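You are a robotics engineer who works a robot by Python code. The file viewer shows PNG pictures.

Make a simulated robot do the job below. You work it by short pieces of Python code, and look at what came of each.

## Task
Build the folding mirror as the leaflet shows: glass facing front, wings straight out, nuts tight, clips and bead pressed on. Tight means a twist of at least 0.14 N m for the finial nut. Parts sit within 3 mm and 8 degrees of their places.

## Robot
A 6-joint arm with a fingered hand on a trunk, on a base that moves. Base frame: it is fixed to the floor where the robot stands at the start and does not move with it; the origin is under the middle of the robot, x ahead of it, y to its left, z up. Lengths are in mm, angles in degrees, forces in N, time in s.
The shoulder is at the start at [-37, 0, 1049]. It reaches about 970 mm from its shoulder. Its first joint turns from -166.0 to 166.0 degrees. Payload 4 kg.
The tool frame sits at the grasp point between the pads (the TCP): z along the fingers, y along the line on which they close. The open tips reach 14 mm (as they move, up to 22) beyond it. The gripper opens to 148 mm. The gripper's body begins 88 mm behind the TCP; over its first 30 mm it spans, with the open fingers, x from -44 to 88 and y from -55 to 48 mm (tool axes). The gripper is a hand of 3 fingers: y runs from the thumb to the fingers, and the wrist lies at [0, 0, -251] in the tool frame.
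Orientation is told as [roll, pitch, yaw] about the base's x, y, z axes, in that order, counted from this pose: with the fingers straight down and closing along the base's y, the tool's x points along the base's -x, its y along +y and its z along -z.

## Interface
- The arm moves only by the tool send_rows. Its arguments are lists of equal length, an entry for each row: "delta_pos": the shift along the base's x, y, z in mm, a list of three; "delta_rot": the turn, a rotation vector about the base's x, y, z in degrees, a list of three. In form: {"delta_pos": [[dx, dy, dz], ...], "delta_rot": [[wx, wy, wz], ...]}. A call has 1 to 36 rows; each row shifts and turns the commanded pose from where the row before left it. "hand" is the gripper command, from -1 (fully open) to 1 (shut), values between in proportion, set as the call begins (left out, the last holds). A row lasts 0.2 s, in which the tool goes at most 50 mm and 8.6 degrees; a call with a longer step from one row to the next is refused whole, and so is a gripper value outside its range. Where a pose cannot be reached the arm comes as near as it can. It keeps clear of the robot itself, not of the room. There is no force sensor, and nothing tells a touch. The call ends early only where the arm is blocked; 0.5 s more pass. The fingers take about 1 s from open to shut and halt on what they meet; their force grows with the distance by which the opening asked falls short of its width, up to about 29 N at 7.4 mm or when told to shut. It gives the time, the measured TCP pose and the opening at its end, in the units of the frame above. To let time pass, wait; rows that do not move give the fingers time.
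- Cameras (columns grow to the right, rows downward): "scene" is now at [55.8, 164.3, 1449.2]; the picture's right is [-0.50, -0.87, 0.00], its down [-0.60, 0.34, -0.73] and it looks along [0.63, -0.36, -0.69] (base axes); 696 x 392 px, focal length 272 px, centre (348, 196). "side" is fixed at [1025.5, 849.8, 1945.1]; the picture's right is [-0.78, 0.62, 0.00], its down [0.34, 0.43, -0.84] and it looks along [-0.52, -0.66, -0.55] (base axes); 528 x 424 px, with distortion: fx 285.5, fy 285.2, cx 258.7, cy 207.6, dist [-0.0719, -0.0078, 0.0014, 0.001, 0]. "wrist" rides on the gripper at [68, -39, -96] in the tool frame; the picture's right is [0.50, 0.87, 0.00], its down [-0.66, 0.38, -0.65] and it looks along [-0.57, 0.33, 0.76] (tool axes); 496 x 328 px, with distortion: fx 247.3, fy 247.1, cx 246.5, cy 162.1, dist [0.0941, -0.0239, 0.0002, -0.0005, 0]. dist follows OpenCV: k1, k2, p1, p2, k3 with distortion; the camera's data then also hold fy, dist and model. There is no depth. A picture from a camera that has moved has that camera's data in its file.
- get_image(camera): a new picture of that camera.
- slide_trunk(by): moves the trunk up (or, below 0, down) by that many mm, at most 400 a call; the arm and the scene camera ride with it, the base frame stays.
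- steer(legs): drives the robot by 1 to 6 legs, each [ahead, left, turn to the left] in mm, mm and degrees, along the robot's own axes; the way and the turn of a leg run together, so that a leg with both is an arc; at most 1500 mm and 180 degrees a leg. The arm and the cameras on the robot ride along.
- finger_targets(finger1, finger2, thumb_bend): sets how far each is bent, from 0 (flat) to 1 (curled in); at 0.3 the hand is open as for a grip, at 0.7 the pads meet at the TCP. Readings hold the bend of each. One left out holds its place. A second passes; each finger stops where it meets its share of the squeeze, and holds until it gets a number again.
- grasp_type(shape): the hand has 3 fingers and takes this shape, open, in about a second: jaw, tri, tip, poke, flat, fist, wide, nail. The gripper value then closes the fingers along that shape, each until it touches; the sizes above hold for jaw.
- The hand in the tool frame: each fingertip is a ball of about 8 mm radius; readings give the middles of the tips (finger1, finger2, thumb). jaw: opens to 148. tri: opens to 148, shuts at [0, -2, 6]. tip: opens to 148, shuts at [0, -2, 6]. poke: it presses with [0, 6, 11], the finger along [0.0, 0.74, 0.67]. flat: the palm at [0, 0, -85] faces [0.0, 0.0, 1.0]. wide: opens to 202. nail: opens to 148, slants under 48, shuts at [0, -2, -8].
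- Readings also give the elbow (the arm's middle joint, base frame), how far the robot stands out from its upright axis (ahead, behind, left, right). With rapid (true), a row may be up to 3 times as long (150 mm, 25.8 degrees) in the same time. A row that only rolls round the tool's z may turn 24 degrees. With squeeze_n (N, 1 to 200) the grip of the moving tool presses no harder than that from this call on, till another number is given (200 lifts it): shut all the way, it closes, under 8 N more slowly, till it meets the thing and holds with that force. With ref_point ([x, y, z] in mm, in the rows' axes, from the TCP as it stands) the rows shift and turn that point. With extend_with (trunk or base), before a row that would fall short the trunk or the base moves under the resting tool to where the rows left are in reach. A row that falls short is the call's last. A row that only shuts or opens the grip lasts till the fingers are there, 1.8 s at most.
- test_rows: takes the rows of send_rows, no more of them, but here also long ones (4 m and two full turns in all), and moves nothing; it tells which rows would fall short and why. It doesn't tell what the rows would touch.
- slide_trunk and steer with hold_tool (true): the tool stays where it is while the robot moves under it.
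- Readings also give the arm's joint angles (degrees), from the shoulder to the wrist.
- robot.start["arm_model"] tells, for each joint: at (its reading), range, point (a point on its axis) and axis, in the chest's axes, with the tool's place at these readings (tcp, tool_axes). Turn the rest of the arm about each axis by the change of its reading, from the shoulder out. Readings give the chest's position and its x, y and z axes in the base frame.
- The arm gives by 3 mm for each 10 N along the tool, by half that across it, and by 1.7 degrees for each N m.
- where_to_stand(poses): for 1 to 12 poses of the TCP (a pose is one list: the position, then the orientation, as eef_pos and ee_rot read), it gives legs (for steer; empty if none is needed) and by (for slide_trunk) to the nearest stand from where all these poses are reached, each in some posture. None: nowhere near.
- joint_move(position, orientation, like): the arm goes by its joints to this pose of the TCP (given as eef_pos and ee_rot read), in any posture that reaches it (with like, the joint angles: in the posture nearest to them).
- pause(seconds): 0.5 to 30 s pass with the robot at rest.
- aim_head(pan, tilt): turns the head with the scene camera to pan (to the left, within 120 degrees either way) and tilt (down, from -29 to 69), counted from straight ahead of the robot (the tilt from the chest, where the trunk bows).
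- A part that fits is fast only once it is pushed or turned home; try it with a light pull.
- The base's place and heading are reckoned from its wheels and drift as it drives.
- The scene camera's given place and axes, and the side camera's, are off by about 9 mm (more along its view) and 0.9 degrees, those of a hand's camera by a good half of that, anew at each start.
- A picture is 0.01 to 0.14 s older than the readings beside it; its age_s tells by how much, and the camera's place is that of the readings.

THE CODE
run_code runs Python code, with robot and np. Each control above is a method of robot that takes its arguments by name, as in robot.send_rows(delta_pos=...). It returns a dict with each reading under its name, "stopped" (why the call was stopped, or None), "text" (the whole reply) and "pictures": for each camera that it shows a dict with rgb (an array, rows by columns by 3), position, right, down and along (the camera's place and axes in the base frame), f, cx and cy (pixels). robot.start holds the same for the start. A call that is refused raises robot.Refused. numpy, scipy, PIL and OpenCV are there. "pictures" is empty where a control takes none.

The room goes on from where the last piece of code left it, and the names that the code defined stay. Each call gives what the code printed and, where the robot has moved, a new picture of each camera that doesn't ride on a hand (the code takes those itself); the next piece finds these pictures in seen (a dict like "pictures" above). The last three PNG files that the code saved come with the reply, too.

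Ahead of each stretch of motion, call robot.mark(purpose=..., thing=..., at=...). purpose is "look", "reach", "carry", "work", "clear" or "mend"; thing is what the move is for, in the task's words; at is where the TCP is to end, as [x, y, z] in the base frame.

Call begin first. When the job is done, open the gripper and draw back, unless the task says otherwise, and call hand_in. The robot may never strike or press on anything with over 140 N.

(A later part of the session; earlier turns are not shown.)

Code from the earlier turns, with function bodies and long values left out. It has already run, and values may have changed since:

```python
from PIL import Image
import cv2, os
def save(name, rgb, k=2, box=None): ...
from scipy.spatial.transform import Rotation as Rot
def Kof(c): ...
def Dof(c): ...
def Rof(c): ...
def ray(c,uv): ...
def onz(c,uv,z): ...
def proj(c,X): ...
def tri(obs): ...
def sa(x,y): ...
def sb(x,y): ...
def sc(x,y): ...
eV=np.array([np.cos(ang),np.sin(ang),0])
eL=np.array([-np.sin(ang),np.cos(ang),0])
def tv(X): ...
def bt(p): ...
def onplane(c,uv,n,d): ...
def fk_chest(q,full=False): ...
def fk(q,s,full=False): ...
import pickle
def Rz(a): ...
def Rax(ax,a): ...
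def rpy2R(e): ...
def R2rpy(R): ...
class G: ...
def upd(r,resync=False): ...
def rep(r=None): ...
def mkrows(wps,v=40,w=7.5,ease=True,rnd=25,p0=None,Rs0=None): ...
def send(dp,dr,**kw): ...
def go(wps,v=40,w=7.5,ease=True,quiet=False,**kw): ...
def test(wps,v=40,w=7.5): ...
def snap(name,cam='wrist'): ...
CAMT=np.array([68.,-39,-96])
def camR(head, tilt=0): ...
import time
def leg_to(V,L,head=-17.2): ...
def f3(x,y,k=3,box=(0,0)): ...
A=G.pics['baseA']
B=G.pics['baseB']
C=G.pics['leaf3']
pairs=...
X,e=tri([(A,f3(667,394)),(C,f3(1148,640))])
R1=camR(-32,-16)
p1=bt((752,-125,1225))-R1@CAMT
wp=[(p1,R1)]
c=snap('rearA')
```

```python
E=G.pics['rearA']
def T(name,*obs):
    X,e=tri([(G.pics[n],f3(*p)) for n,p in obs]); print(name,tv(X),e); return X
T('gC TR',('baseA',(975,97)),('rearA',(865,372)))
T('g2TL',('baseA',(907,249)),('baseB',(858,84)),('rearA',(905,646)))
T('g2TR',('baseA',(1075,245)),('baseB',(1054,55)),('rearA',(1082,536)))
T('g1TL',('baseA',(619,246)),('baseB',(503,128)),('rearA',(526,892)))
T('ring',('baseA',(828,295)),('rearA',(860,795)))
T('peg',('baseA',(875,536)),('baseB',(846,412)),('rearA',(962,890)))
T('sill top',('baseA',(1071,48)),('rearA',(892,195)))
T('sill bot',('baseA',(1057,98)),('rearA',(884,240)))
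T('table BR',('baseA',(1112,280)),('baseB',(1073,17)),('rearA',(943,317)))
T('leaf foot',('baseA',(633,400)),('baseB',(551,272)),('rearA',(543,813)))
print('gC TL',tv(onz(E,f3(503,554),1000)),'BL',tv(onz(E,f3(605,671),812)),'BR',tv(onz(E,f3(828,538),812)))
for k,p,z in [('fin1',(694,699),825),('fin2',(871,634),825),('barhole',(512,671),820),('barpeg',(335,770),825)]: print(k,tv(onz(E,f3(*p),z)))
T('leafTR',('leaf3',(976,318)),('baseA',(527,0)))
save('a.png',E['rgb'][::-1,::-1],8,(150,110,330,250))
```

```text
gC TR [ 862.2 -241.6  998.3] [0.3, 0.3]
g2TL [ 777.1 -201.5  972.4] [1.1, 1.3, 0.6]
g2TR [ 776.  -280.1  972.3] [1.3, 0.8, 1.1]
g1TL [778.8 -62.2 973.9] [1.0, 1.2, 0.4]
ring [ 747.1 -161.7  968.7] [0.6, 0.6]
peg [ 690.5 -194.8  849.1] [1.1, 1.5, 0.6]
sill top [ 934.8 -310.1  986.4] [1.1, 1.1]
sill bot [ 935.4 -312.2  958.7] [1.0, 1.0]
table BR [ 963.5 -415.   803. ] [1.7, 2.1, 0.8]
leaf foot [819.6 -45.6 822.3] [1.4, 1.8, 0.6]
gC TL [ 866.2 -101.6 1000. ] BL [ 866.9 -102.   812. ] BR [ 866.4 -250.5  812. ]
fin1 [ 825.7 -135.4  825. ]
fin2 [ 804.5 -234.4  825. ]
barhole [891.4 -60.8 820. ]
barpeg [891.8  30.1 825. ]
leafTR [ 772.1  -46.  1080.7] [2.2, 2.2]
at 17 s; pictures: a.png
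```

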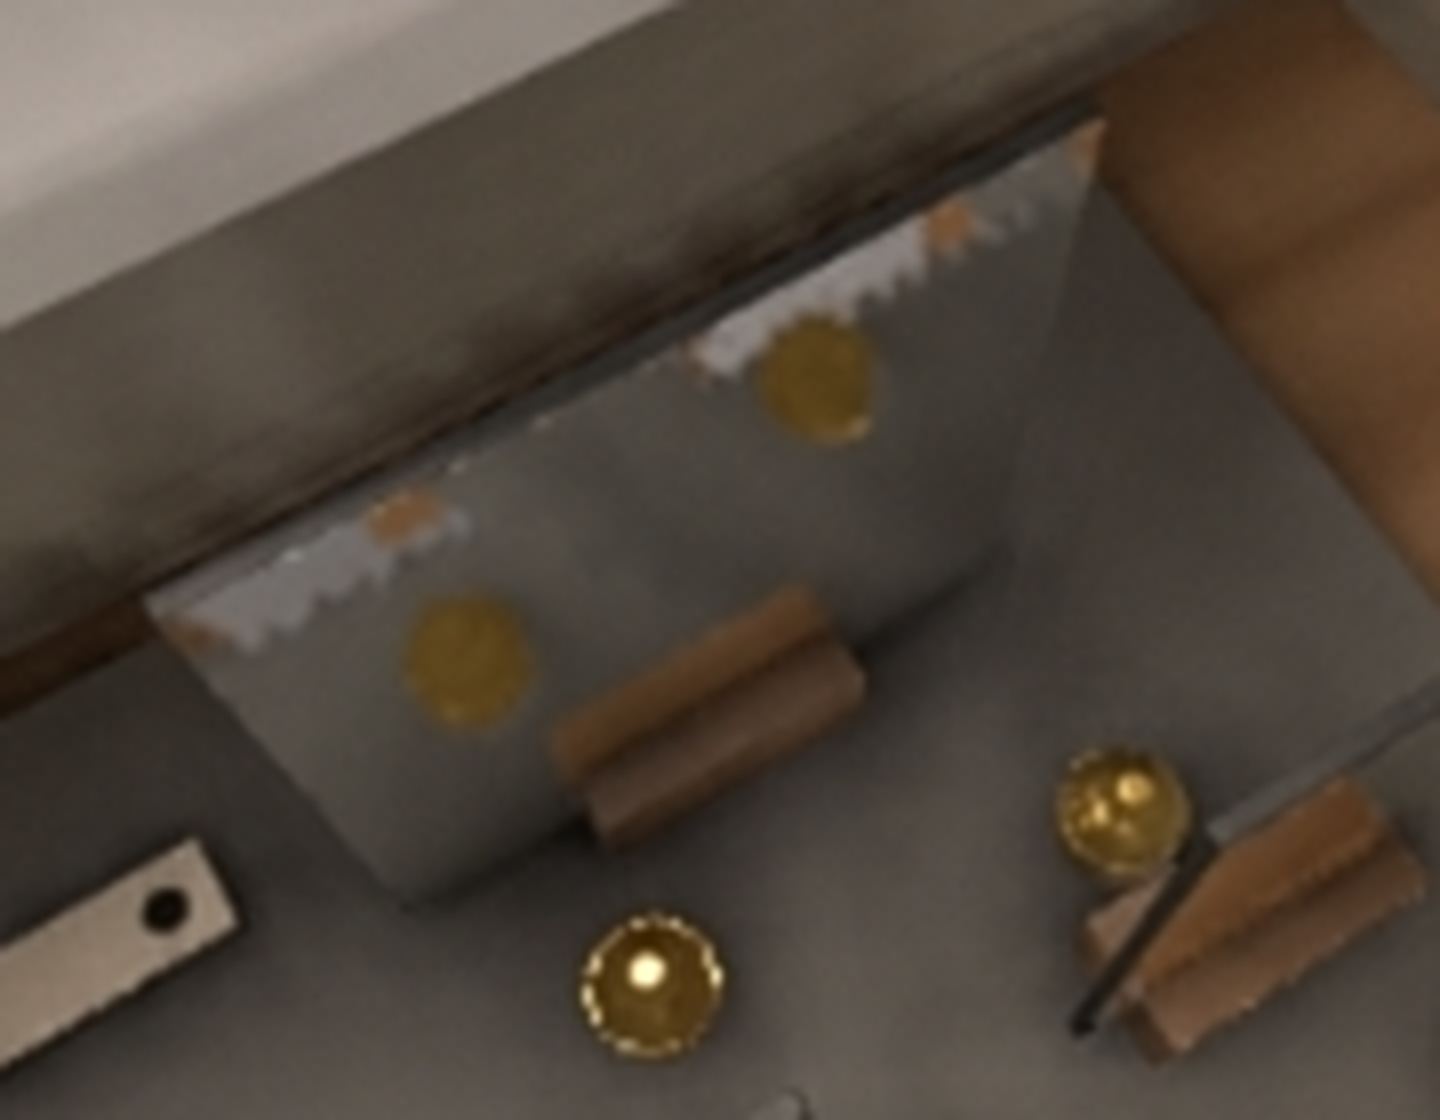

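```python
np.set_printoptions(precision=2, suppress=True, linewidth=160)
for n in ['leaf1','leaf2','leaf3','baseA','baseB','rearA']:
    c=G.pics[n]; s=c['s']; Rt=rpy2R(s['ee_rot']); pt=np.array(s['eef_pos'])
    Rc=Rof(c)@Rt
    pf,Rf=fk(np.array(s['joint angles']),s)
    print(n,Rt.T@(c['position']-pt),Rot.from_matrix(Rc).as_rotvec(degrees=True),c['age_s'],'fk',pf-pt,Rot.from_matrix(Rf@Rt.T).as_rotvec(degrees=True))
c2=robot.get_image(camera='wrist')['pictures']['wrist']
print(c2['position']-E['position'], np.abs(c2['rgb'].astype(float)-E['rgb']).mean(), c2['along']-E['along'])
print(robot.get_image(camera='wrist'). keys())
```

```text
leaf1 [ 67.2  -38.82 -97.68] [ 36.99  21.43 -57.28] 0.024 fk [-0.62 -0.19  0.97] [-0.01 -0.02  0.02]
leaf2 [ 68.31 -39.45 -96.96] [ 37.05  21.33 -57.27] 0.025 fk [-1.29 -0.66  1.07] [ 0.03 -0.12 -0.  ]
leaf3 [ 69.22 -39.72 -96.93] [ 36.98  21.36 -57.51] 0.037 fk [ 0.68  1.35 -0.32] [ 0.05  0.   -0.08]
baseA [ 66.65 -40.2  -97.64] [ 36.95  21.35 -57.35] 0.025 fk [ 0.51 -1.69  1.02] [-0.13  0.01  0.02]
baseB [ 68.9  -38.32 -96.67] [ 37.05  21.36 -57.27] 0.042 fk [0.98 0.73 0.54] [-0.06 -0.02  0.01]
rearA [ 67.8  -38.69 -96.02] [ 36.92  21.53 -57.38] 0.027 fk [ 1.11 -0.06  0.41] [-0.13  0.07  0.05]
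[0. 0. 0.] 5.068361936139523 [0. 0. 0.]
dict_keys(['stopped', 'text', 'taken', 'pictures'])
at 17 s; pictures: none, as the robot has not moved
```

```python
RCT=Rot.from_matrix(np.array([Rof(G.pics[n])@rpy2R(G.pics[n]['s']['ee_rot']) for n in ['leaf1','leaf2','leaf3','baseA','baseB','rearA']])).mean().as_matrix()
print(RCT.round(4).tolist())
cmds=dict(leaf1=(613,250,1003.1),leaf2=(608,118.2,1009.1),baseA=(534.7,-125,1097.5),baseB=(577.1,-123.6,1095.4),rearA=(793.5,-150.9,1111.1))
for n in cmds:
    c=G.pics[n]; Rt=RCT.T@Rof(c); Rt=Rof(c).T@RCT
    pc=c['position']-Rt@np.array([68,-39.2,-96.8]); s=c['s']; pf,Rf=fk(np.array(s['joint angles']),s)
    print(n,'cam-cmd',tv(pc)-cmds[n],'eef-cmd',tv(s['eef_pos'])-cmds[n],'fk-cmd',tv(pf)-cmds[n])
def snap(name,cam='wrist',n=6):
    cs=[robot.get_image(camera=cam)['pictures'][cam] for i in range(n)]
    c=dict(cs[-1]); same=[x for x in cs if np.allclose(x['position'],c['position'],atol=0.05)]
    c['rgb']=np.mean([x['rgb'].astype(np.float32) for x in same],0); c['nav']=len(same)
    c['s']={k:v for k,v in G.s.items() if k not in('pictures','text')}; c['cmd']=(G.p.copy(),G.R.copy()); G.pics[name]=c
    pickle.dump(c,open(f'pk/{name}.pk','wb')); return c
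t0=time.time(); c=snap('rearA'); print(time.time()-t0,c['nav'])
save('a.png',c['rgb'][::-1,::-1],8,(150,110,330,250))
```

```text
[[0.4998, 0.8661, 0.0005], [-0.6548, 0.3782, -0.6544], [-0.5669, 0.3268, 0.7562]]
leaf1 cam-cmd [ 0.2  -0.78  0.05] eef-cmd [-0.42 -0.71 -1.1 ] fk-cmd [-0.95 -1.07 -0.13]
leaf2 cam-cmd [-0.23  0.06 -0.52] eef-cmd [ 0.1 -0.2 -0.6] fk-cmd [-0.93 -1.21  0.47]
baseA cam-cmd [ 0.34  0.41 -1.79] eef-cmd [-0.31  1.92 -2.5 ] fk-cmd [ 0.69  0.46 -1.48]
baseB cam-cmd [ 1.1   1.58 -1.56] eef-cmd [ 1.16  0.18 -1.6 ] fk-cmd [ 1.88  1.16 -1.06]
rearA cam-cmd [ 2.28  1.61 -0.97] eef-cmd [ 2.1   1.69 -0.1 ] fk-cmd [3.18 1.97 0.31]
2.7543351650238037 6
at 17 s; pictures: a.png
```

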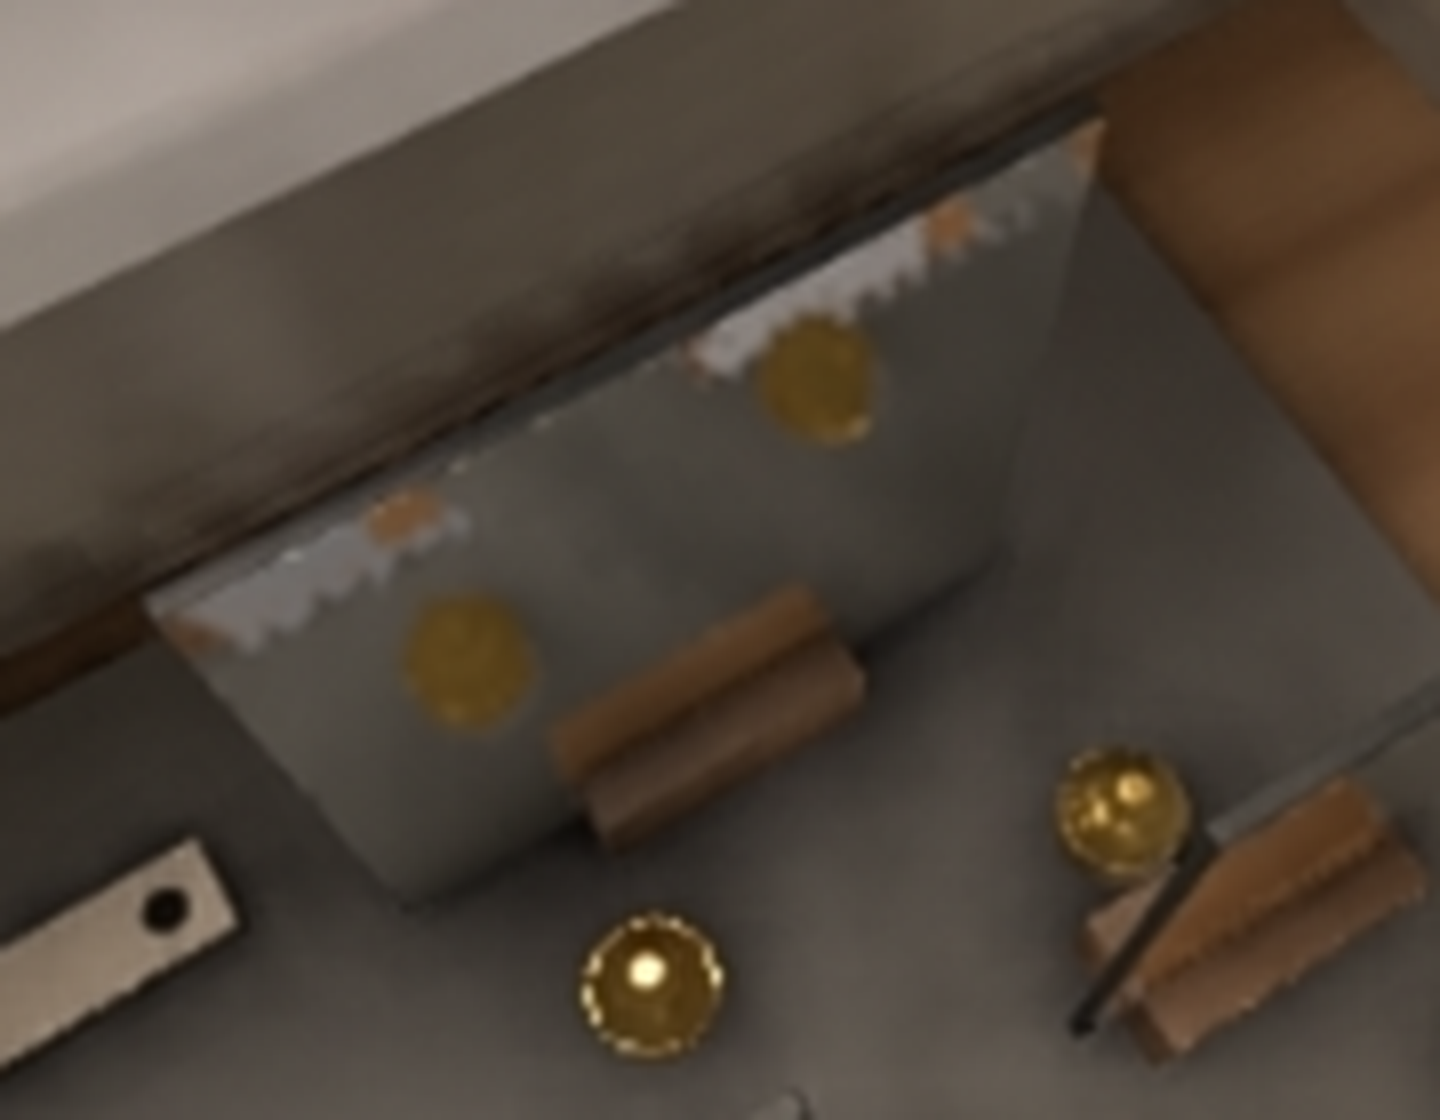

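```python
from scipy.optimize import least_squares
import scipy.ndimage as ndi
def gray(c): return np.asarray(c['rgb'],np.float32)@np.array([.3,.55,.15],np.float32)
def projN(c,X):
    Y=(np.asarray(X,float)-c['position'])@Rof(c).T; z=Y[...,2]; x=Y[...,0]/z; y=Y[...,1]/z
    k=Dof(c); r2=x*x+y*y; f=1+k[0]*r2+k[1]*r2*r2+k[4]*r2**3
    xd=x*f+2*k[2]*x*y+k[3]*(r2+2*x*x); yd=y*f+k[2]*(r2+2*y*y)+2*k[3]*x*y
    uv=np.stack([c['f']*xd+c['cx'],c.get('fy',c['f'])*yd+c['cy']],-1)
    uv[(z<5)|(r2>2.2)]=-1000
    return uv
def ortho(c,o,ex,ey,nx,ny,res,img=None):
    i,j=np.meshgrid(np.arange(nx),np.arange(ny)); X=o+res*(i[...,None]*ex+j[...,None]*ey)
    uv=projN(c,X).astype(np.float32)
    im=cv2.remap(np.asarray(c['rgb'],np.float32) if img is None else img,uv[...,0],uv[...,1],cv2.INTER_CUBIC)
    return im,uv
# finger mask for open jaw
FM=np.ones((328,496),np.float32)
fm=np.ones((328,496),np.uint8); fm[:,:84]=0; fm[:,417:]=0; fm[:100,226:272]=0
FM=fm[::-1,::-1].astype(np.float32).copy()
LO=bt((772,395,1081)); LEX=-eL; LEY=bt((631-772,0,814-1081)); LEY/=np.linalg.norm(LEY)
ims=[]
for n in ['leaf1','leaf2','leaf3','baseA','baseB']:
    im,uv=ortho(G.pics[n],LO,LEX,LEY,900,620,.5); ims.append(im)
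save('a.png',np.clip(np.vstack([np.hstack(ims[:2]),np.hstack(ims[2:4])]),0,255),1)
```

```text
at 17 s; pictures: a.png
```

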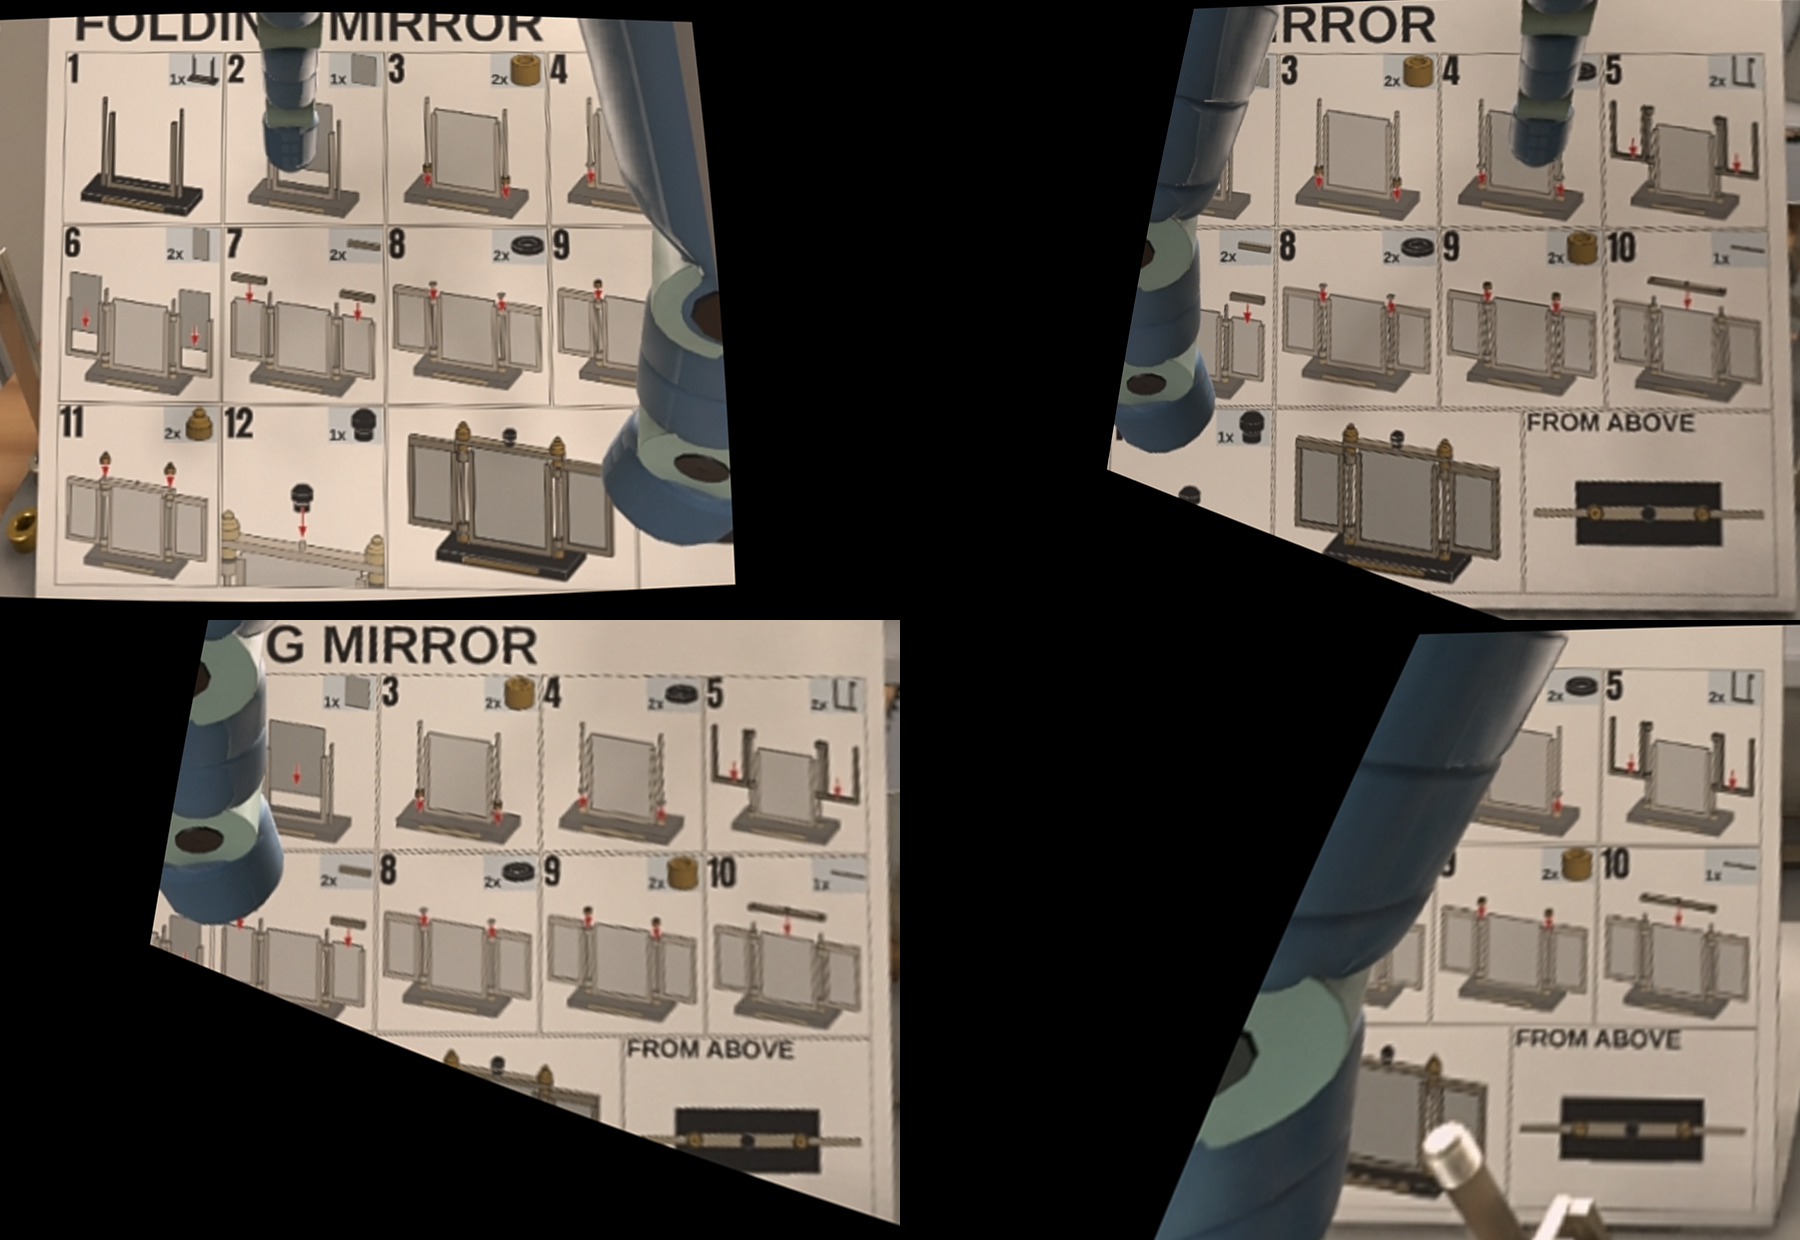

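```python
def match_plane(names,o,ex,ey,nx,ny,res,tag,hw=18,sw=26,nf=60,masks=None,thr=.88):
    O={}
    for n in names:
        c=G.pics[n]; g,uv=ortho(c,o,ex,ey,nx,ny,res,gray(c)); m=cv2.remap((masks or {}).get(n,FM),uv[...,0],uv[...,1],cv2.INTER_NEAREST)
        m[(uv[...,0]<3)|(uv[...,0]>492)|(uv[...,1]<3)|(uv[...,1]>324)]=0
        O[n]=(cv2.GaussianBlur(g,(0,0),1.3),cv2.erode(m,np.ones((2*hw+1,2*hw+1)),borderValue=0))
    tracks={};used=np.zeros((ny,nx),np.uint8)
    for ref in names:
        g,m=O[ref]; mm=((m>0)&(used==0)).astype(np.uint8)
        F=cv2.goodFeaturesToTrack(g,nf,.08,2*hw,mask=mm,blockSize=13)
        if F is None: continue
        for x,y in F[:,0].astype(int):
            tp=g[y-hw:y+hw+1,x-hw:x+hw+1]; tr={ref:projN(G.pics[ref],(o+res*(x*ex+y*ey))[None])[0]}
            for n in names:
                if n==ref: continue
                g2,m2=O[n]; x0=max(0,x-hw-sw);y0=max(0,y-hw-sw); win=g2[y0:y+hw+sw+1,x0:x+hw+sw+1]
                cc=cv2.matchTemplate(win,tp,cv2.TM_CCOEFF_NORMED); _,mx,_,(i,j)=cv2.minMaxLoc(cc)
                if mx<thr or i in(0,cc.shape[1]-1) or j in (0,cc.shape[0]-1): continue
                di=.5*(cc[j,i-1]-cc[j,i+1])/(cc[j,i-1]-2*cc[j,i]+cc[j,i+1]); dj=.5*(cc[j-1,i]-cc[j+1,i])/(cc[j-1,i]-2*cc[j,i]+cc[j+1,i])
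                xx=x0+i+hw+di; yy=y0+j+hw+dj
                if m2[int(yy),int(xx)]<=0: continue
                tr[n]=projN(G.pics[n],(o+res*(xx*ex+yy*ey))[None])[0]
            if len(tr)>1: tracks[f'{tag}{x}_{y}']={k:(v,.25) for k,v in tr.items()}; cv2.circle(used,(int(x),int(y)),2*hw,1,-1)
    return tracks
TR=match_plane(['baseA','leaf3','leaf2','leaf1','baseB'],LO,LEX,LEY,880,600,.5,'lf')
print(len(TR),{n:sum(n in t for t in TR.values()) for n in G.pics})
TR.update(match_plane(['baseA','baseB'],bt((540,-60,826)),-eL,-eV,220,120,.5,'fr',hw=14,sw=12,nf=4))
def man(name,*obs,s=.6): TR.setdefault(name,{}).update({n:(np.array(f3(*p)),s) for n,p in obs})
for k,(a,b) in pairs.items():
    if k not in('g2BL',): man(k,('baseA',a),('baseB',b))
man('g2TL',('rearA',(905,646)));man('g2TR',('rearA',(1082,536)));man('g1TL',('rearA',(526,892)));man('peg1',('rearA',(962,890)))
man('ring',('baseA',(828,295)),('rearA',(860,795)),('leaf3',(1170,528)));man('wingTip',('leaf3',(1148,640)))
man('gCTR',('baseA',(975,97)),('rearA',(865,372)),('leaf3',(1146,376)))
man('tableBR',('baseA',(1112,280)),('baseB',(1073,17)),('rearA',(943,317)))
man('leaffoot',('baseA',(633,400)),('baseB',(551,272)),('rearA',(543,813)))
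man('clipN',('rearA',(1068,898)));man('clipF',('rearA',(1023,700)))
GRP=dict(leaf1=0,leaf2=0,leaf3=1,baseA=1,baseB=1,rearA=1)
def camfix(c,he,gp=None,pe=None):
    R=Rof(c); p=np.array(c['position'],float)
    p=p+R.T@he[3:]; R=Rot.from_rotvec(np.radians(he[:3])).as_matrix()@R
    if pe is not None: p=p+pe[3:]; R=R@Rot.from_rotvec(np.radians(pe[:3])).as_matrix().T
    if gp is not None:
        Q=Rz(gp[2]); piv=bt((550,-100,0)); p=Q@(p-piv)+piv+np.array([gp[0],gp[1],0]); R=R@Q.T
    d=dict(c); d['position']=p; d['right'],d['down'],d['along']=R; return d
def BA(TR,refg,sp=.3,sr=.05,verbose=True):
    names=sorted({n for t in TR.values() for n in t}); keys=list(TR); gs=sorted({GRP[n] for n in names}-{refg})
    X0=np.array([tri([(G.pics[n],u) for n,(u,s) in TR[k].items()])[0] for k in keys])
    ob={n:([i for i,k in enumerate(keys) if n in TR[k]],np.array([TR[k][n][0] for k in keys if n in TR[k]]),np.array([TR[k][n][1] for k in keys if n in TR[k]])) for n in names}
    ng=len(gs);nn=len(names);off=6+3*ng+6*nn
    def cams(x): return {n:camfix(G.pics[n],x[:6],None if GRP[n]==refg else x[6+3*gs.index(GRP[n]):][:3],x[6+3*ng+6*i:][:6]) for i,n in enumerate(names)}
    def res(x):
        cs=cams(x);X=x[off:].reshape(-1,3);r=[]
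        for n in names:
            e=((projN(cs[n],X[ob[n][0]])-ob[n][1])/ob[n][2][:,None]).ravel(); r.append(np.sign(e)*np.sqrt(8*(np.sqrt(1+e*e/4)-1)))
        r.append(x[:6]/np.array([.5,.5,.5,3,3,4])); r.append(x[6:6+3*ng]/np.tile([30,30,3],ng)); r.append(x[6+3*ng:off]/np.tile([sr]*3+[sp]*3,nn))
        return np.concatenate(r)
    x=np.concatenate([np.zeros(off),X0.ravel()])
    S=least_squares(res,x,method='lm' if len(x)<600 else 'trf',x_scale='jac')
    cov=np.linalg.inv(S.jac.T@S.jac); x=S.x; cs=cams(x); X=x[off:].reshape(-1,3)
    if verbose:
        print('cost',2*S.cost,'n',len(S.fun)-len(x)); print('he',x[:6],'+-',np.sqrt(np.diag(cov)[:6])); print('grp',dict(zip(gs,x[6:6+3*ng].reshape(-1,3))))
        for i,n in enumerate(names): print(n,x[6+3*ng+6*i:][:6],'rms',np.sqrt(np.mean((projN(cs[n],X[ob[n][0]])-ob[n][1])**2)).round(2))
    return x[:6],cs,dict(zip(keys,X))
for sp,sr in[(.1,.02),(.6,.1)]:
    he,CS,XS=BA(TR,1,sp,sr)
for k in XS:
    if not k.startswith('lf'): print(k,tv(XS[k]))
```

```text
83 {'leaf1': 35, 'leaf2': 73, 'leaf3': 67, 'baseA': 40, 'sceneA': 0, 'baseB': 24, 'rearA': 0}
cost 106.82218226178993 n 275
he [-0.4   0.08 -0.23  1.86  0.71 10.77] +- [0.13 0.05 0.05 0.56 0.59 0.45]
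grp {0: array([-1.65,  0.76, -0.07])}
baseA [ 0.    0.01 -0.   -0.02  0.03 -0.03] rms 0.34
baseB [-0.01 -0.01 -0.    0.01 -0.05  0.02] rms 0.19
leaf1 [ 0.   -0.    0.01  0.01  0.05  0.01] rms 0.04
leaf2 [ 0.   -0.   -0.01 -0.01 -0.05  0.02] rms 0.05
leaf3 [-0.01  0.01  0.    0.01 -0.01 -0.02] rms 0.09
rearA [ 0.01 -0.    0.   -0.    0.03  0.  ] rms 0.18
cost 97.03455520767696 n 275
he [-0.29  0.1  -0.08  0.93 -0.09  9.01] +- [0.22 0.14 0.18 1.7  1.33 1.6 ]
grp {0: array([-1.22,  0.03,  0.07])}
baseA [-0.01 -0.    0.   -0.03  0.05 -0.14] rms 0.33
baseB [-0.02  0.02 -0.02 -0.1  -0.2  -0.18] rms 0.18
leaf1 [ 0.06 -0.    0.   -0.07  0.4  -0.12] rms 0.03
leaf2 [ 0.04 -0.01 -0.01  0.07 -0.4   0.23] rms 0.04
leaf3 [-0.07  0.01  0.03  0.27 -0.01 -0.01] rms 0.07
rearA [ 0.01  0.01  0.01 -0.14  0.16  0.21] rms 0.15
fr126_58 [ 512.45 -122.51  833.8 ]
fr82_66 [ 508.64 -101.38  833.96]
fr33_51 [515.95 -77.92 833.29]
postL [ 549.65  -17.57 1042.23]
postR [ 536.83 -191.56 1041.67]
chLfo [ 543.33  -29.5  1007.54]
chLbo [ 554.72  -29.43 1007.54]
chRfo [ 532.31 -178.62 1007.25]
chRbo [ 543.87 -179.41 1007.18]
baseFL [500.69  20.3  826.1 ]
wingTip [686.51 -90.44 961.88]
wingFoot [680.38 -91.27 813.75]
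g2TL [ 778.85 -201.71  963.7 ]
g2TR [ 777.66 -280.02  963.48]
g1TL [780.96 -62.66 964.81]
leafBR [628.56 -44.41 819.37]
peg1 [ 691.56 -194.58  841.85]
peg2 [690.18 -56.7  846.12]
clipN [ 661.99 -236.43  825.26]
clipF [ 737.6  -276.3   826.96]
ring [ 749.17 -161.67  961.82]
gCTR [ 864.08 -241.79  989.62]
tableBR [ 963.32 -414.68  794.26]
leaffoot [820.8  -46.16 813.66]
at 17 s; pictures: none, as the robot has not moved
```

```python
he,CS,XS=BA(TR,1,.1,.02,False); G.he=he
def cf(n):
    c=G.pics[n] if isinstance(n,str) else n
    return camfix(c,G.he)
CT0=np.array([68,-39.2,-96.8])
def tool_of(c):
    c=G.pics[c] if isinstance(c,str) else c
    Rt=Rof(c).T@RCT; return c['position']-Rt@CT0,Rt
def toolcam():
    c=dict(G.pics['baseA']); c['position']=CT0.copy(); c['right'],c['down'],c['along']=RCT; return camfix(c,G.he)
def T(name,*obs):
    X,e=tri([(cf(n),f3(*p)) for n,p in obs]); print(name,tv(X),e); return X
def Z(n,p,z,k=3,box=(0,0)): return tv(onz(cf(n),f3(*p,k,box),z))
def show(n,fn='a.png',k=3,box=None,pts=None,lines=None,gam=1.):
    c=G.pics[n]; im=np.clip(np.asarray(c['rgb'],np.float32)[::-1,::-1],0,255)
    if gam!=1: im=255*(im/255)**gam
    box=box or (0,0,496,328)
    im=np.array(Image.fromarray(im.astype(np.uint8)).crop(box).resize(((box[2]-box[0])*k,(box[3]-box[1])*k),Image.BICUBIC))
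    def P_(X):
        uv=projN(cf(n),np.atleast_2d(X)); return (np.array([495,327])-uv-np.array(box[:2])+.5)*k-.5
    cols=[(255,0,0),(0,255,0),(0,200,255),(255,0,255),(255,255,0)]
    for i,L_ in enumerate(lines or []):
        q=P_(L_); q=q[np.abs(q).max(1)<20000]
        cv2.polylines(im,[(q*16).astype(np.int32)],False,cols[i%5],1,cv2.LINE_AA,4)
    if pts is not None:
        for q in P_(np.array(pts)): cv2.circle(im,tuple((q*16).astype(int).tolist()),40,(255,0,0),-1,cv2.LINE_AA,4)
    Image.fromarray(im).save(fn)
def circ(cen,r,R=np.eye(3),n=40):
    a=np.linspace(0,2*np.pi,n); return np.array(cen)+r*(np.outer(np.cos(a),R[:,0])+np.outer(np.sin(a),R[:,1]))
R1=camR(-55,-8); p1=bt((846,-158,1066))
robot.mark(purpose='reach',thing='centre glass',at=p1.tolist())
go([(p1,R1)])
c=snap('gcA'); GRP['gcA']=1; show('gcA',gam=.8)
```

```text
t 18.6 stop None | tcp [ 844.91 -156.66 1064.6 ] cmd [ 846. -158. 1066.] rot [-4.1, 7.0, -102.2] w 148.0 q [15.1, 41.6, 0.0, 63.9, 6.6, 76.3, -22.5]
at 19 s; pictures: scene, side, a.png
```

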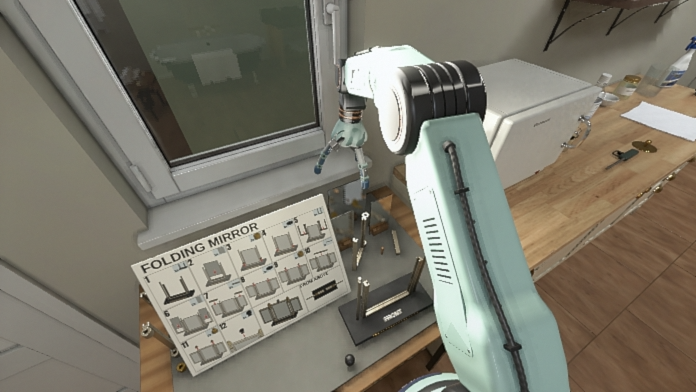

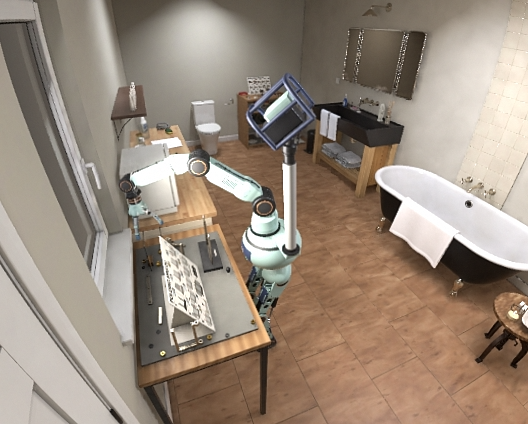

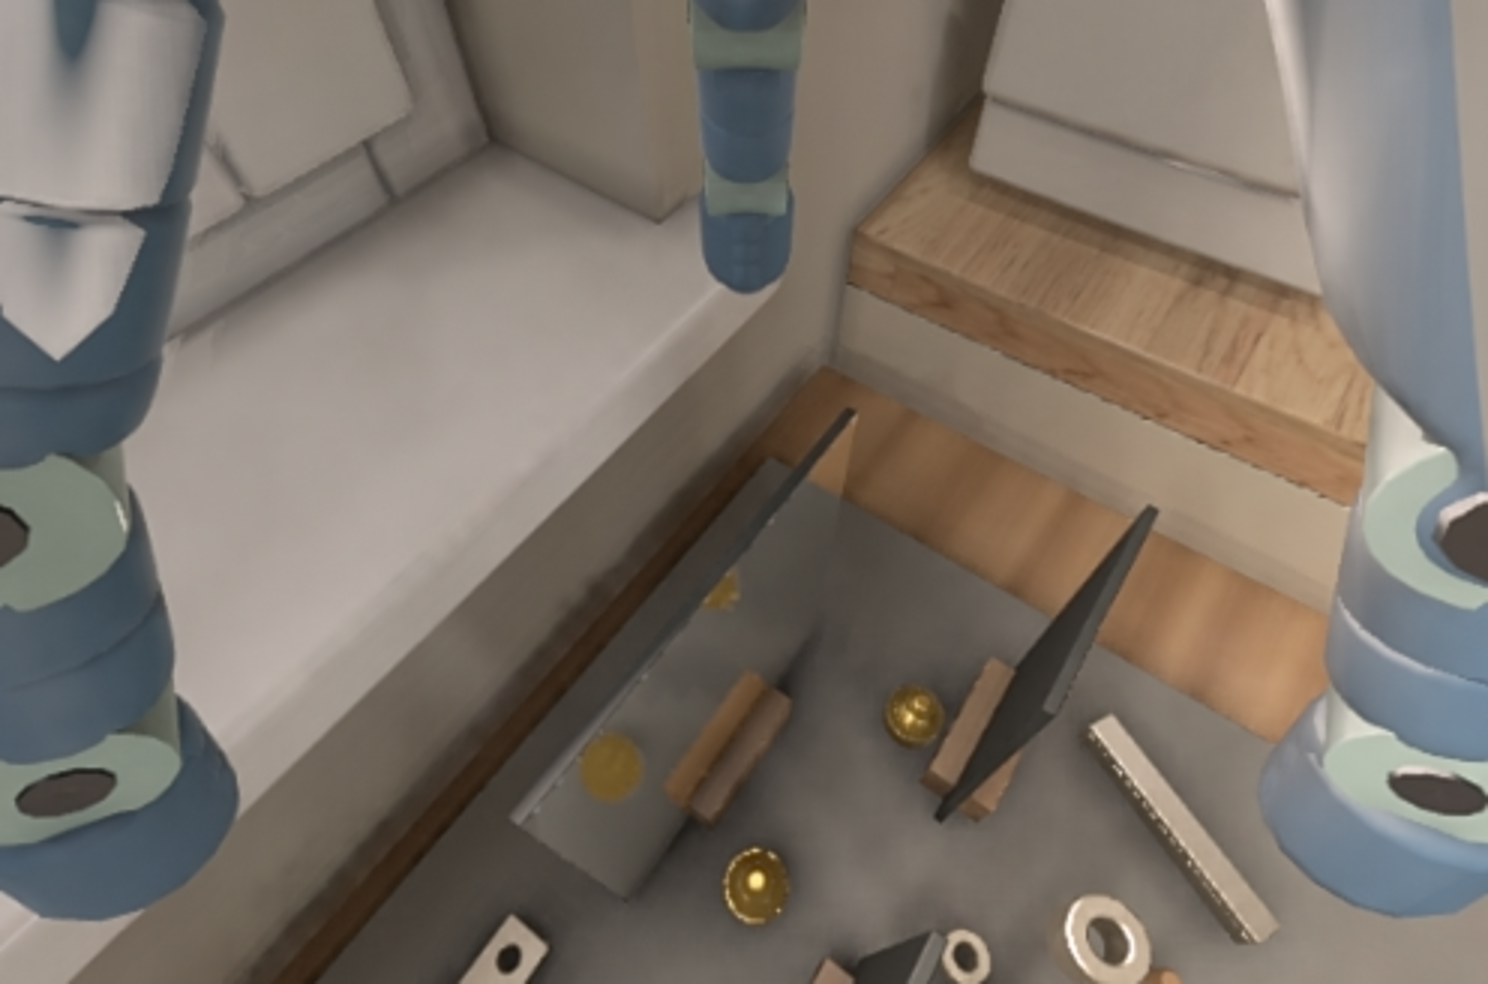

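```python
man('gCTRf',('gcA',(857,413)),('rearA',(865,376)),('baseA',(975,99)))
del TR['gCTR']
man('gCTLb',('gcA',(509,819)),('rearA',(503,553)))
man('gCBL',('gcA',(626,900)),('rearA',(604,671)))
man('tableBR',('gcA',(826,366)))
man('g2TR',('gcA',(1154,509)));man('g2TL',('gcA',(1050,712)))
man('ring',('gcA',(1106,940)))
man('ringB',('gcA',(966,955)),('rearA',(822,808)),('baseB',(766,341)))
man('barhole',('gcA',(508,959)),('rearA',(512,671)))
man('barc1',('gcA',(512,915)),('rearA',(524,645)))
man('barc2',('gcA',(549,947)),('rearA',(539,677)))
man('fin1',('gcA',(757,881)),('rearA',(693,694)))
man('counter',('gcA',(857,232)),('rearA',(1014,202)),('baseA',(1201,178)))
man('fridge',('gcA',(970,165)),('rearA',(1153,167)))
man('g1TR',('gcA',(940,933)),('rearA',(750,745)))
he,CS,XS=BA(TR,1,.1,.02); G.he=he
for k in XS:
    if not k.startswith('lf'): print(k,tv(XS[k]),{n:(projN(CS[n],XS[k][None])[0]-u).round(1).tolist() for n,(u,s) in TR[k].items()})
tc=toolcam(); print(tc['position'])
print((np.array([495,327])-projN(tc,np.array(G.s['fingertips']))+.5)*3-.5)
```

```text
cost 126.27353848948124 n 297
he [-0.26  0.12 -0.23  1.28  0.08 10.74] +- [0.12 0.05 0.05 0.51 0.48 0.45]
grp {0: array([-1.44,  0.52, -0.06])}
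baseA [ 0.    0.02  0.01 -0.06  0.06 -0.06] rms 0.33
baseB [-0.01 -0.01 -0.01  0.03 -0.06  0.03] rms 0.19
gcA [ 0.01  0.   -0.01 -0.03  0.05 -0.02] rms 0.29
leaf1 [ 0.01  0.    0.01 -0.01  0.07 -0.02] rms 0.04
leaf2 [ 0.   -0.01 -0.01  0.01 -0.07  0.05] rms 0.05
leaf3 [-0.01  0.    0.    0.03 -0.03 -0.01] rms 0.06
rearA [-0.   -0.01  0.01  0.03 -0.01  0.03] rms 0.32
fr126_58 [ 513.62 -121.75  832.48] {'baseA': [-0.0, 0.0], 'baseB': [0.0, -0.0]}
fr82_66 [ 509.86 -100.6   832.63] {'baseA': [-0.0, 0.0], 'baseB': [0.0, -0.0]}
fr33_51 [517.23 -77.16 832.  ] {'baseA': [-0.1, 0.0], 'baseB': [0.1, -0.0]}
postL [ 550.87  -17.41 1041.5 ] {'baseA': [0.5, 0.1], 'baseB': [-0.4, 0.1]}
postR [ 537.65 -190.92 1040.62] {'baseA': [0.1, -0.0], 'baseB': [-0.1, 0.0]}
chLfo [ 544.57  -29.21 1006.79] {'baseA': [-0.6, -0.1], 'baseB': [0.5, -0.1]}
chLbo [ 555.93  -29.17 1006.82] {'baseA': [0.0, 0.0], 'baseB': [-0.0, 0.0]}
chRfo [ 533.2  -177.97 1006.26] {'baseA': [0.6, -0.1], 'baseB': [-0.6, 0.2]}
chRbo [ 544.74 -178.78 1006.19] {'baseA': [0.2, -0.0], 'baseB': [-0.2, 0.1]}
baseFL [502.21  21.2  824.69] {'baseA': [0.3, 0.0], 'baseB': [-0.3, 0.1]}
wingTip [687.51 -90.25 960.84] {'baseA': [-0.1, -0.2], 'baseB': [0.1, -0.0], 'leaf3': [0.0, 0.2]}
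wingFoot [681.6  -90.9  812.64] {'baseA': [0.1, -0.0], 'baseB': [-0.1, 0.0]}
g2TL [ 780.34 -202.31  961.99] {'baseA': [-0.4, -0.0], 'baseB': [-0.2, 0.2], 'rearA': [-0.1, 0.4], 'gcA': [0.2, -0.8]}
g2TR [ 779.19 -280.73  961.33] {'baseA': [0.3, -0.9], 'baseB': [-0.1, 0.6], 'rearA': [-0.1, 0.5], 'gcA': [-0.1, -0.4]}
g1TL [782.58 -62.79 963.32] {'baseA': [-0.6, -0.2], 'baseB': [-0.2, 0.2], 'rearA': [0.4, -0.2]}
leafBR [629.89 -43.94 818.3 ] {'baseA': [0.3, -0.0], 'baseB': [-0.3, 0.1]}
peg1 [ 692.91 -194.48  839.82] {'baseA': [-0.2, -0.0], 'baseB': [0.2, 0.0], 'rearA': [-0.1, 0.0]}
peg2 [691.39 -56.43 845.19] {'baseA': [0.1, -0.0], 'baseB': [-0.1, 0.0]}
clipN [ 663.22 -236.32  823.1 ] {'baseA': [-0.1, 0.0], 'baseB': [0.2, -0.1], 'rearA': [-0.1, 0.1]}
clipF [ 738.78 -276.39  824.96] {'baseA': [-0.3, 0.3], 'baseB': [-0.1, -0.2], 'rearA': [0.3, -0.2]}
ring [ 750.75 -162.18  960.01] {'baseA': [-0.3, 0.2], 'rearA': [-0.3, 0.4], 'leaf3': [0.3, -0.2], 'gcA': [-0.0, -0.4]}
tableBR [ 963.21 -414.46  793.3 ] {'baseA': [0.3, 0.2], 'baseB': [0.0, -0.3], 'rearA': [-0.1, -0.2], 'gcA': [0.1, 0.6]}
leaffoot [822.69 -46.21 811.91] {'baseA': [-0.5, 0.1], 'baseB': [0.0, -0.1], 'rearA': [0.3, -0.1]}
gCTRf [ 865.21 -242.13  987.52] {'gcA': [-0.3, -0.6], 'rearA': [0.3, 0.9], 'baseA': [-0.2, -0.0]}
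gCTLb [ 870.15 -102.82  989.93] {'gcA': [-0.0, 0.2], 'rearA': [0.2, -0.2]}
gCBL [ 870.98 -101.85  798.75] {'gcA': [-0.1, 0.2], 'rearA': [0.2, -0.2]}
ringB [ 750.26 -162.82  823.37] {'gcA': [0.3, 0.1], 'rearA': [-0.5, -0.3], 'baseB': [0.1, 0.1]}
barhole [894.77 -61.04 809.11] {'gcA': [-0.1, 0.2], 'rearA': [0.3, -0.3]}
barc1 [904.37 -72.2  808.31] {'gcA': [-0.1, 0.2], 'rearA': [0.3, -0.3]}
barc2 [883.78 -72.69 810.74] {'gcA': [0.0, -0.1], 'rearA': [-0.1, 0.1]}
fin1 [ 827.52 -136.13  834.5 ] {'gcA': [-0.0, 0.1], 'rearA': [0.1, -0.2]}
counter [ 968.86 -445.1   873.94] {'gcA': [-0.3, -0.1], 'rearA': [0.5, 0.1], 'baseA': [-0.3, 0.0]}
fridge [ 934.71 -510.12  891.65] {'gcA': [-0.1, -0.2], 'rearA': [0.1, 0.2]}
g1TR [ 781.59 -140.98  961.1 ] {'gcA': [0.1, -0.6], 'rearA': [-0.5, 0.8]}
[ 62.49 -34.55 -88.73]
[[ 152.57  827.9 ]
 [ 753.75  257.83]
 [1369.42  823.99]]
at 19 s; pictures: none, as the robot has not moved
```

```python
def now():
    c=robot.get_image(camera='wrist')['pictures']['wrist']; return tool_of(c)
def lag(pr=True):
    p,R=now(); e=tv(p-G.p); a=tv(Rot.from_matrix(R@G.R.T).as_rotvec(degrees=True))
    if pr: print('true',tv(p),'lag',e,'rot lag',a)
    return e
def sync():
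    lag(); G.p,G.R=now()
def hv(w): return float(np.clip(1-w/74,-1,1))
sync()
gc=bt((867.7,-172.4,988.5))
Rg=camR(-61.1,0); pg=gc+np.array([0,0,-20])-Rg@np.array([0,-2.5,0])
robot.mark(purpose='reach',thing='centre glass',at=pg.tolist())
go([(pg+[0,0,48],Rg)],v=25,hand=hv(60)); lag()
c=snap('gcB'); GRP['gcB']=1
ax=Rz(-18.1)
show('gcB',gam=.8,lines=[[gc+ax@np.array([a,b,0]) for a,b in[(-1.5,-70),(-1.5,70),(1.5,70),(1.5,-70),(-1.5,-70)]]])
print(G.s['fingertips'])
```

```text
true [ 844.68 -156.72 1064.86] lag [-1.32  1.28 -1.14] rot lag [ 0.29 -0.01  0.03]
t 19.9 stop None | tcp [ 872.28 -171.01 1017.  ] cmd [ 870.2  -172.44 1016.5 ] rot [0.0, -0.3, -108.0] w 88.5 q [13.5, 44.4, 0.0, 66.5, 1.0, 64.6, -13.4]
true [ 871.99 -171.88 1017.2 ] lag [1.79 0.56 0.7 ] rot lag [-0.2  -0.09  0.14]
[[41.0, 23.2, 5.8], [-40.0, 22.7, 5.4], [-0.1, -54.8, 5.5]]
at 20 s; pictures: scene, side, a.png
```

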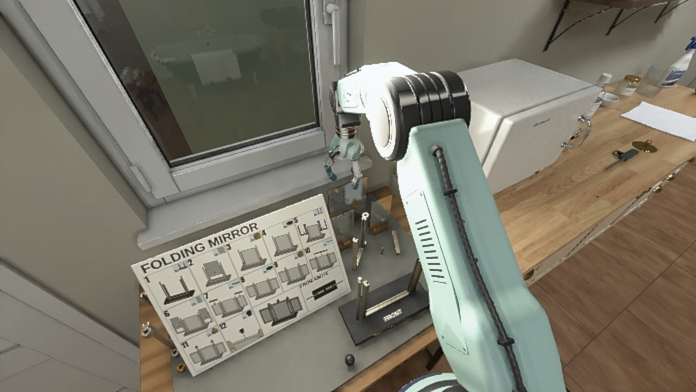

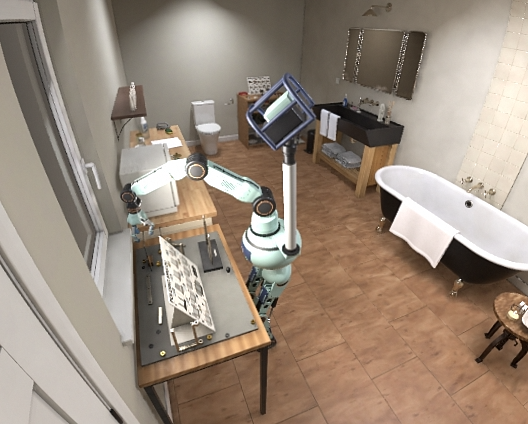

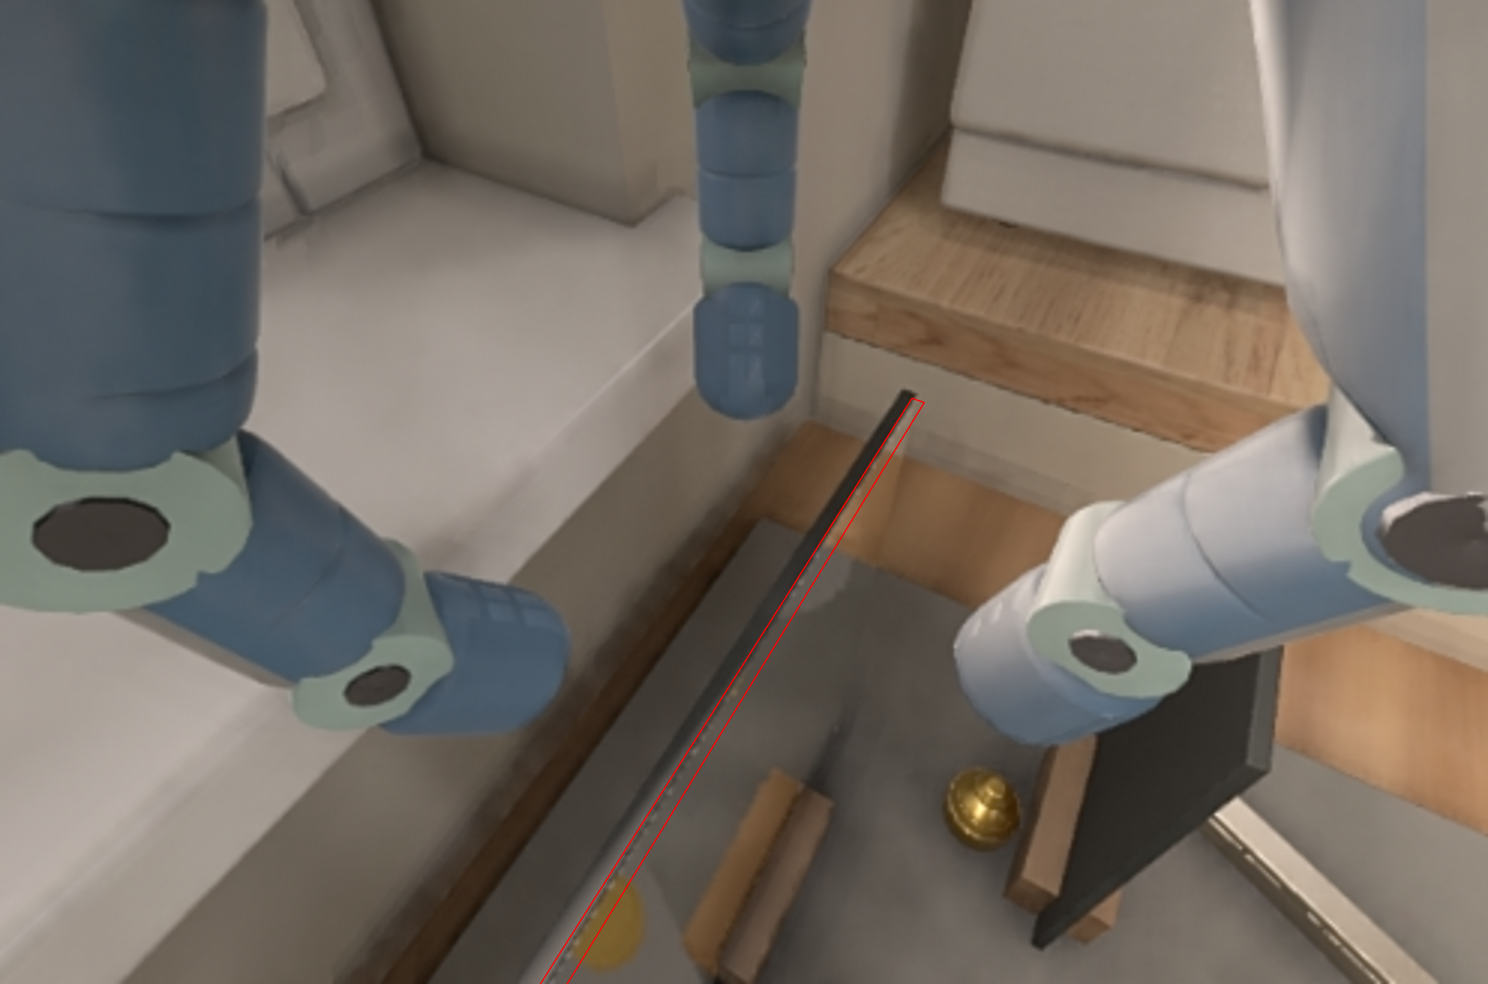

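```python
man('gCTRf',('gcB',(917,395)))
man('gCTRb',('gcB',(904,389)),('gcA',(848,408)))
man('tableBR',('gcB',(805,421)))
man('counter',('gcB',(830,272)))
man('fridge',('gcB',(942,204)))
man('matBR',('gcB',(759,518)),('gcA',(768,457)))
man('g2TL',('gcB',(1260,767)))
man('g2BL',('gcB',(1038,946)),('gcA',(939,820)),('rearA',(855,716)))
man('winc',('gcB',(634,225)),('gcA',(658,221)))
he,CS,XS=BA(TR,1,.1,.02); G.he=he
for k in XS:
    if 'gcB' in TR[k] or k.startswith('gC'): print(k,tv(XS[k]),{n:(projN(CS[n],XS[k][None])[0]-u).round(1).tolist() for n,(u,s) in TR[k].items()})
print(toolcam()['position'])
tc=toolcam()
print((np.array([495,327])-projN(tc,np.array(G.s['fingertips']))+.5)*3-.5)
print(seen.keys())
```

```text
cost 178.98430403802405 n 313
he [ 0.03  0.15 -0.2   0.93 -0.65 10.29] +- [0.1  0.05 0.05 0.5  0.44 0.44]
grp {0: array([-0.94,  0.06, -0.04])}
baseA [-0.    0.03  0.01 -0.09  0.05 -0.1 ] rms 0.34
baseB [-0.   -0.01 -0.01  0.02 -0.06  0.04] rms 0.2
gcA [-0.02 -0.01  0.01  0.07 -0.05  0.03] rms 0.35
gcB [ 0.02  0.01 -0.02 -0.11  0.11 -0.06] rms 0.68
leaf1 [ 0.01  0.01  0.01 -0.04  0.09 -0.06] rms 0.04
leaf2 [ 0.   -0.02 -0.01  0.04 -0.09  0.11] rms 0.05
leaf3 [-0.02 -0.01  0.    0.06 -0.04  0.01] rms 0.07
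rearA [-0.   -0.01  0.01  0.05 -0.    0.04] rms 0.44
g2TL [ 780.9  -203.2   963.31] {'baseA': [-0.6, -0.0], 'baseB': [-0.5, 0.3], 'rearA': [-0.3, 1.0], 'gcA': [0.4, 0.4], 'gcB': [-0.2, -1.8]}
tableBR [ 964.93 -415.6   795.22] {'baseA': [0.3, 0.1], 'baseB': [0.0, -0.5], 'rearA': [0.1, 0.1], 'gcA': [0.6, 0.8], 'gcB': [-0.8, -0.0]}
gCTRf [ 865.74 -242.62  989.31] {'gcA': [0.1, 0.5], 'rearA': [0.5, 1.6], 'baseA': [-0.1, -0.0], 'gcB': [-0.7, -1.1]}
gCTLb [ 869.48 -103.32  991.64] {'gcA': [-0.1, 0.3], 'rearA': [0.3, -0.4]}
gCBL [ 870.46 -103.28  804.11] {'gcA': [-0.1, 0.2], 'rearA': [0.2, -0.2]}
counter [ 970.19 -446.    876.49] {'gcA': [0.2, 0.3], 'rearA': [0.7, 0.5], 'baseA': [-0.3, 0.1], 'gcB': [-1.0, -1.0]}
fridge [ 934.69 -509.27  895.29] {'gcA': [-0.0, -0.1], 'rearA': [0.1, 0.3], 'gcB': [-0.2, -0.2]}
gCTRb [ 868.81 -241.09  991.53] {'gcB': [-0.6, -0.5], 'gcA': [0.7, 0.8]}
matBR [ 947.32 -321.67  812.08] {'gcB': [-0.4, -0.3], 'gcA': [0.4, 0.4]}
g2BL [ 778.04 -205.27  808.08] {'gcB': [-0.1, -0.5], 'gcA': [0.1, 0.8], 'rearA': [-0.1, 0.0]}
winc [ 974.42 -283.09  983.26] {'gcB': [-0.1, -0.0], 'gcA': [0.1, 0.0]}
[ 63.06 -35.28 -88.59]
[[ 453.9   682.1 ]
 [ 750.32  356.31]
 [1111.75  703.44]]
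dict_keys(['scene', 'side'])
at 20 s; pictures: none, as the robot has not moved
```

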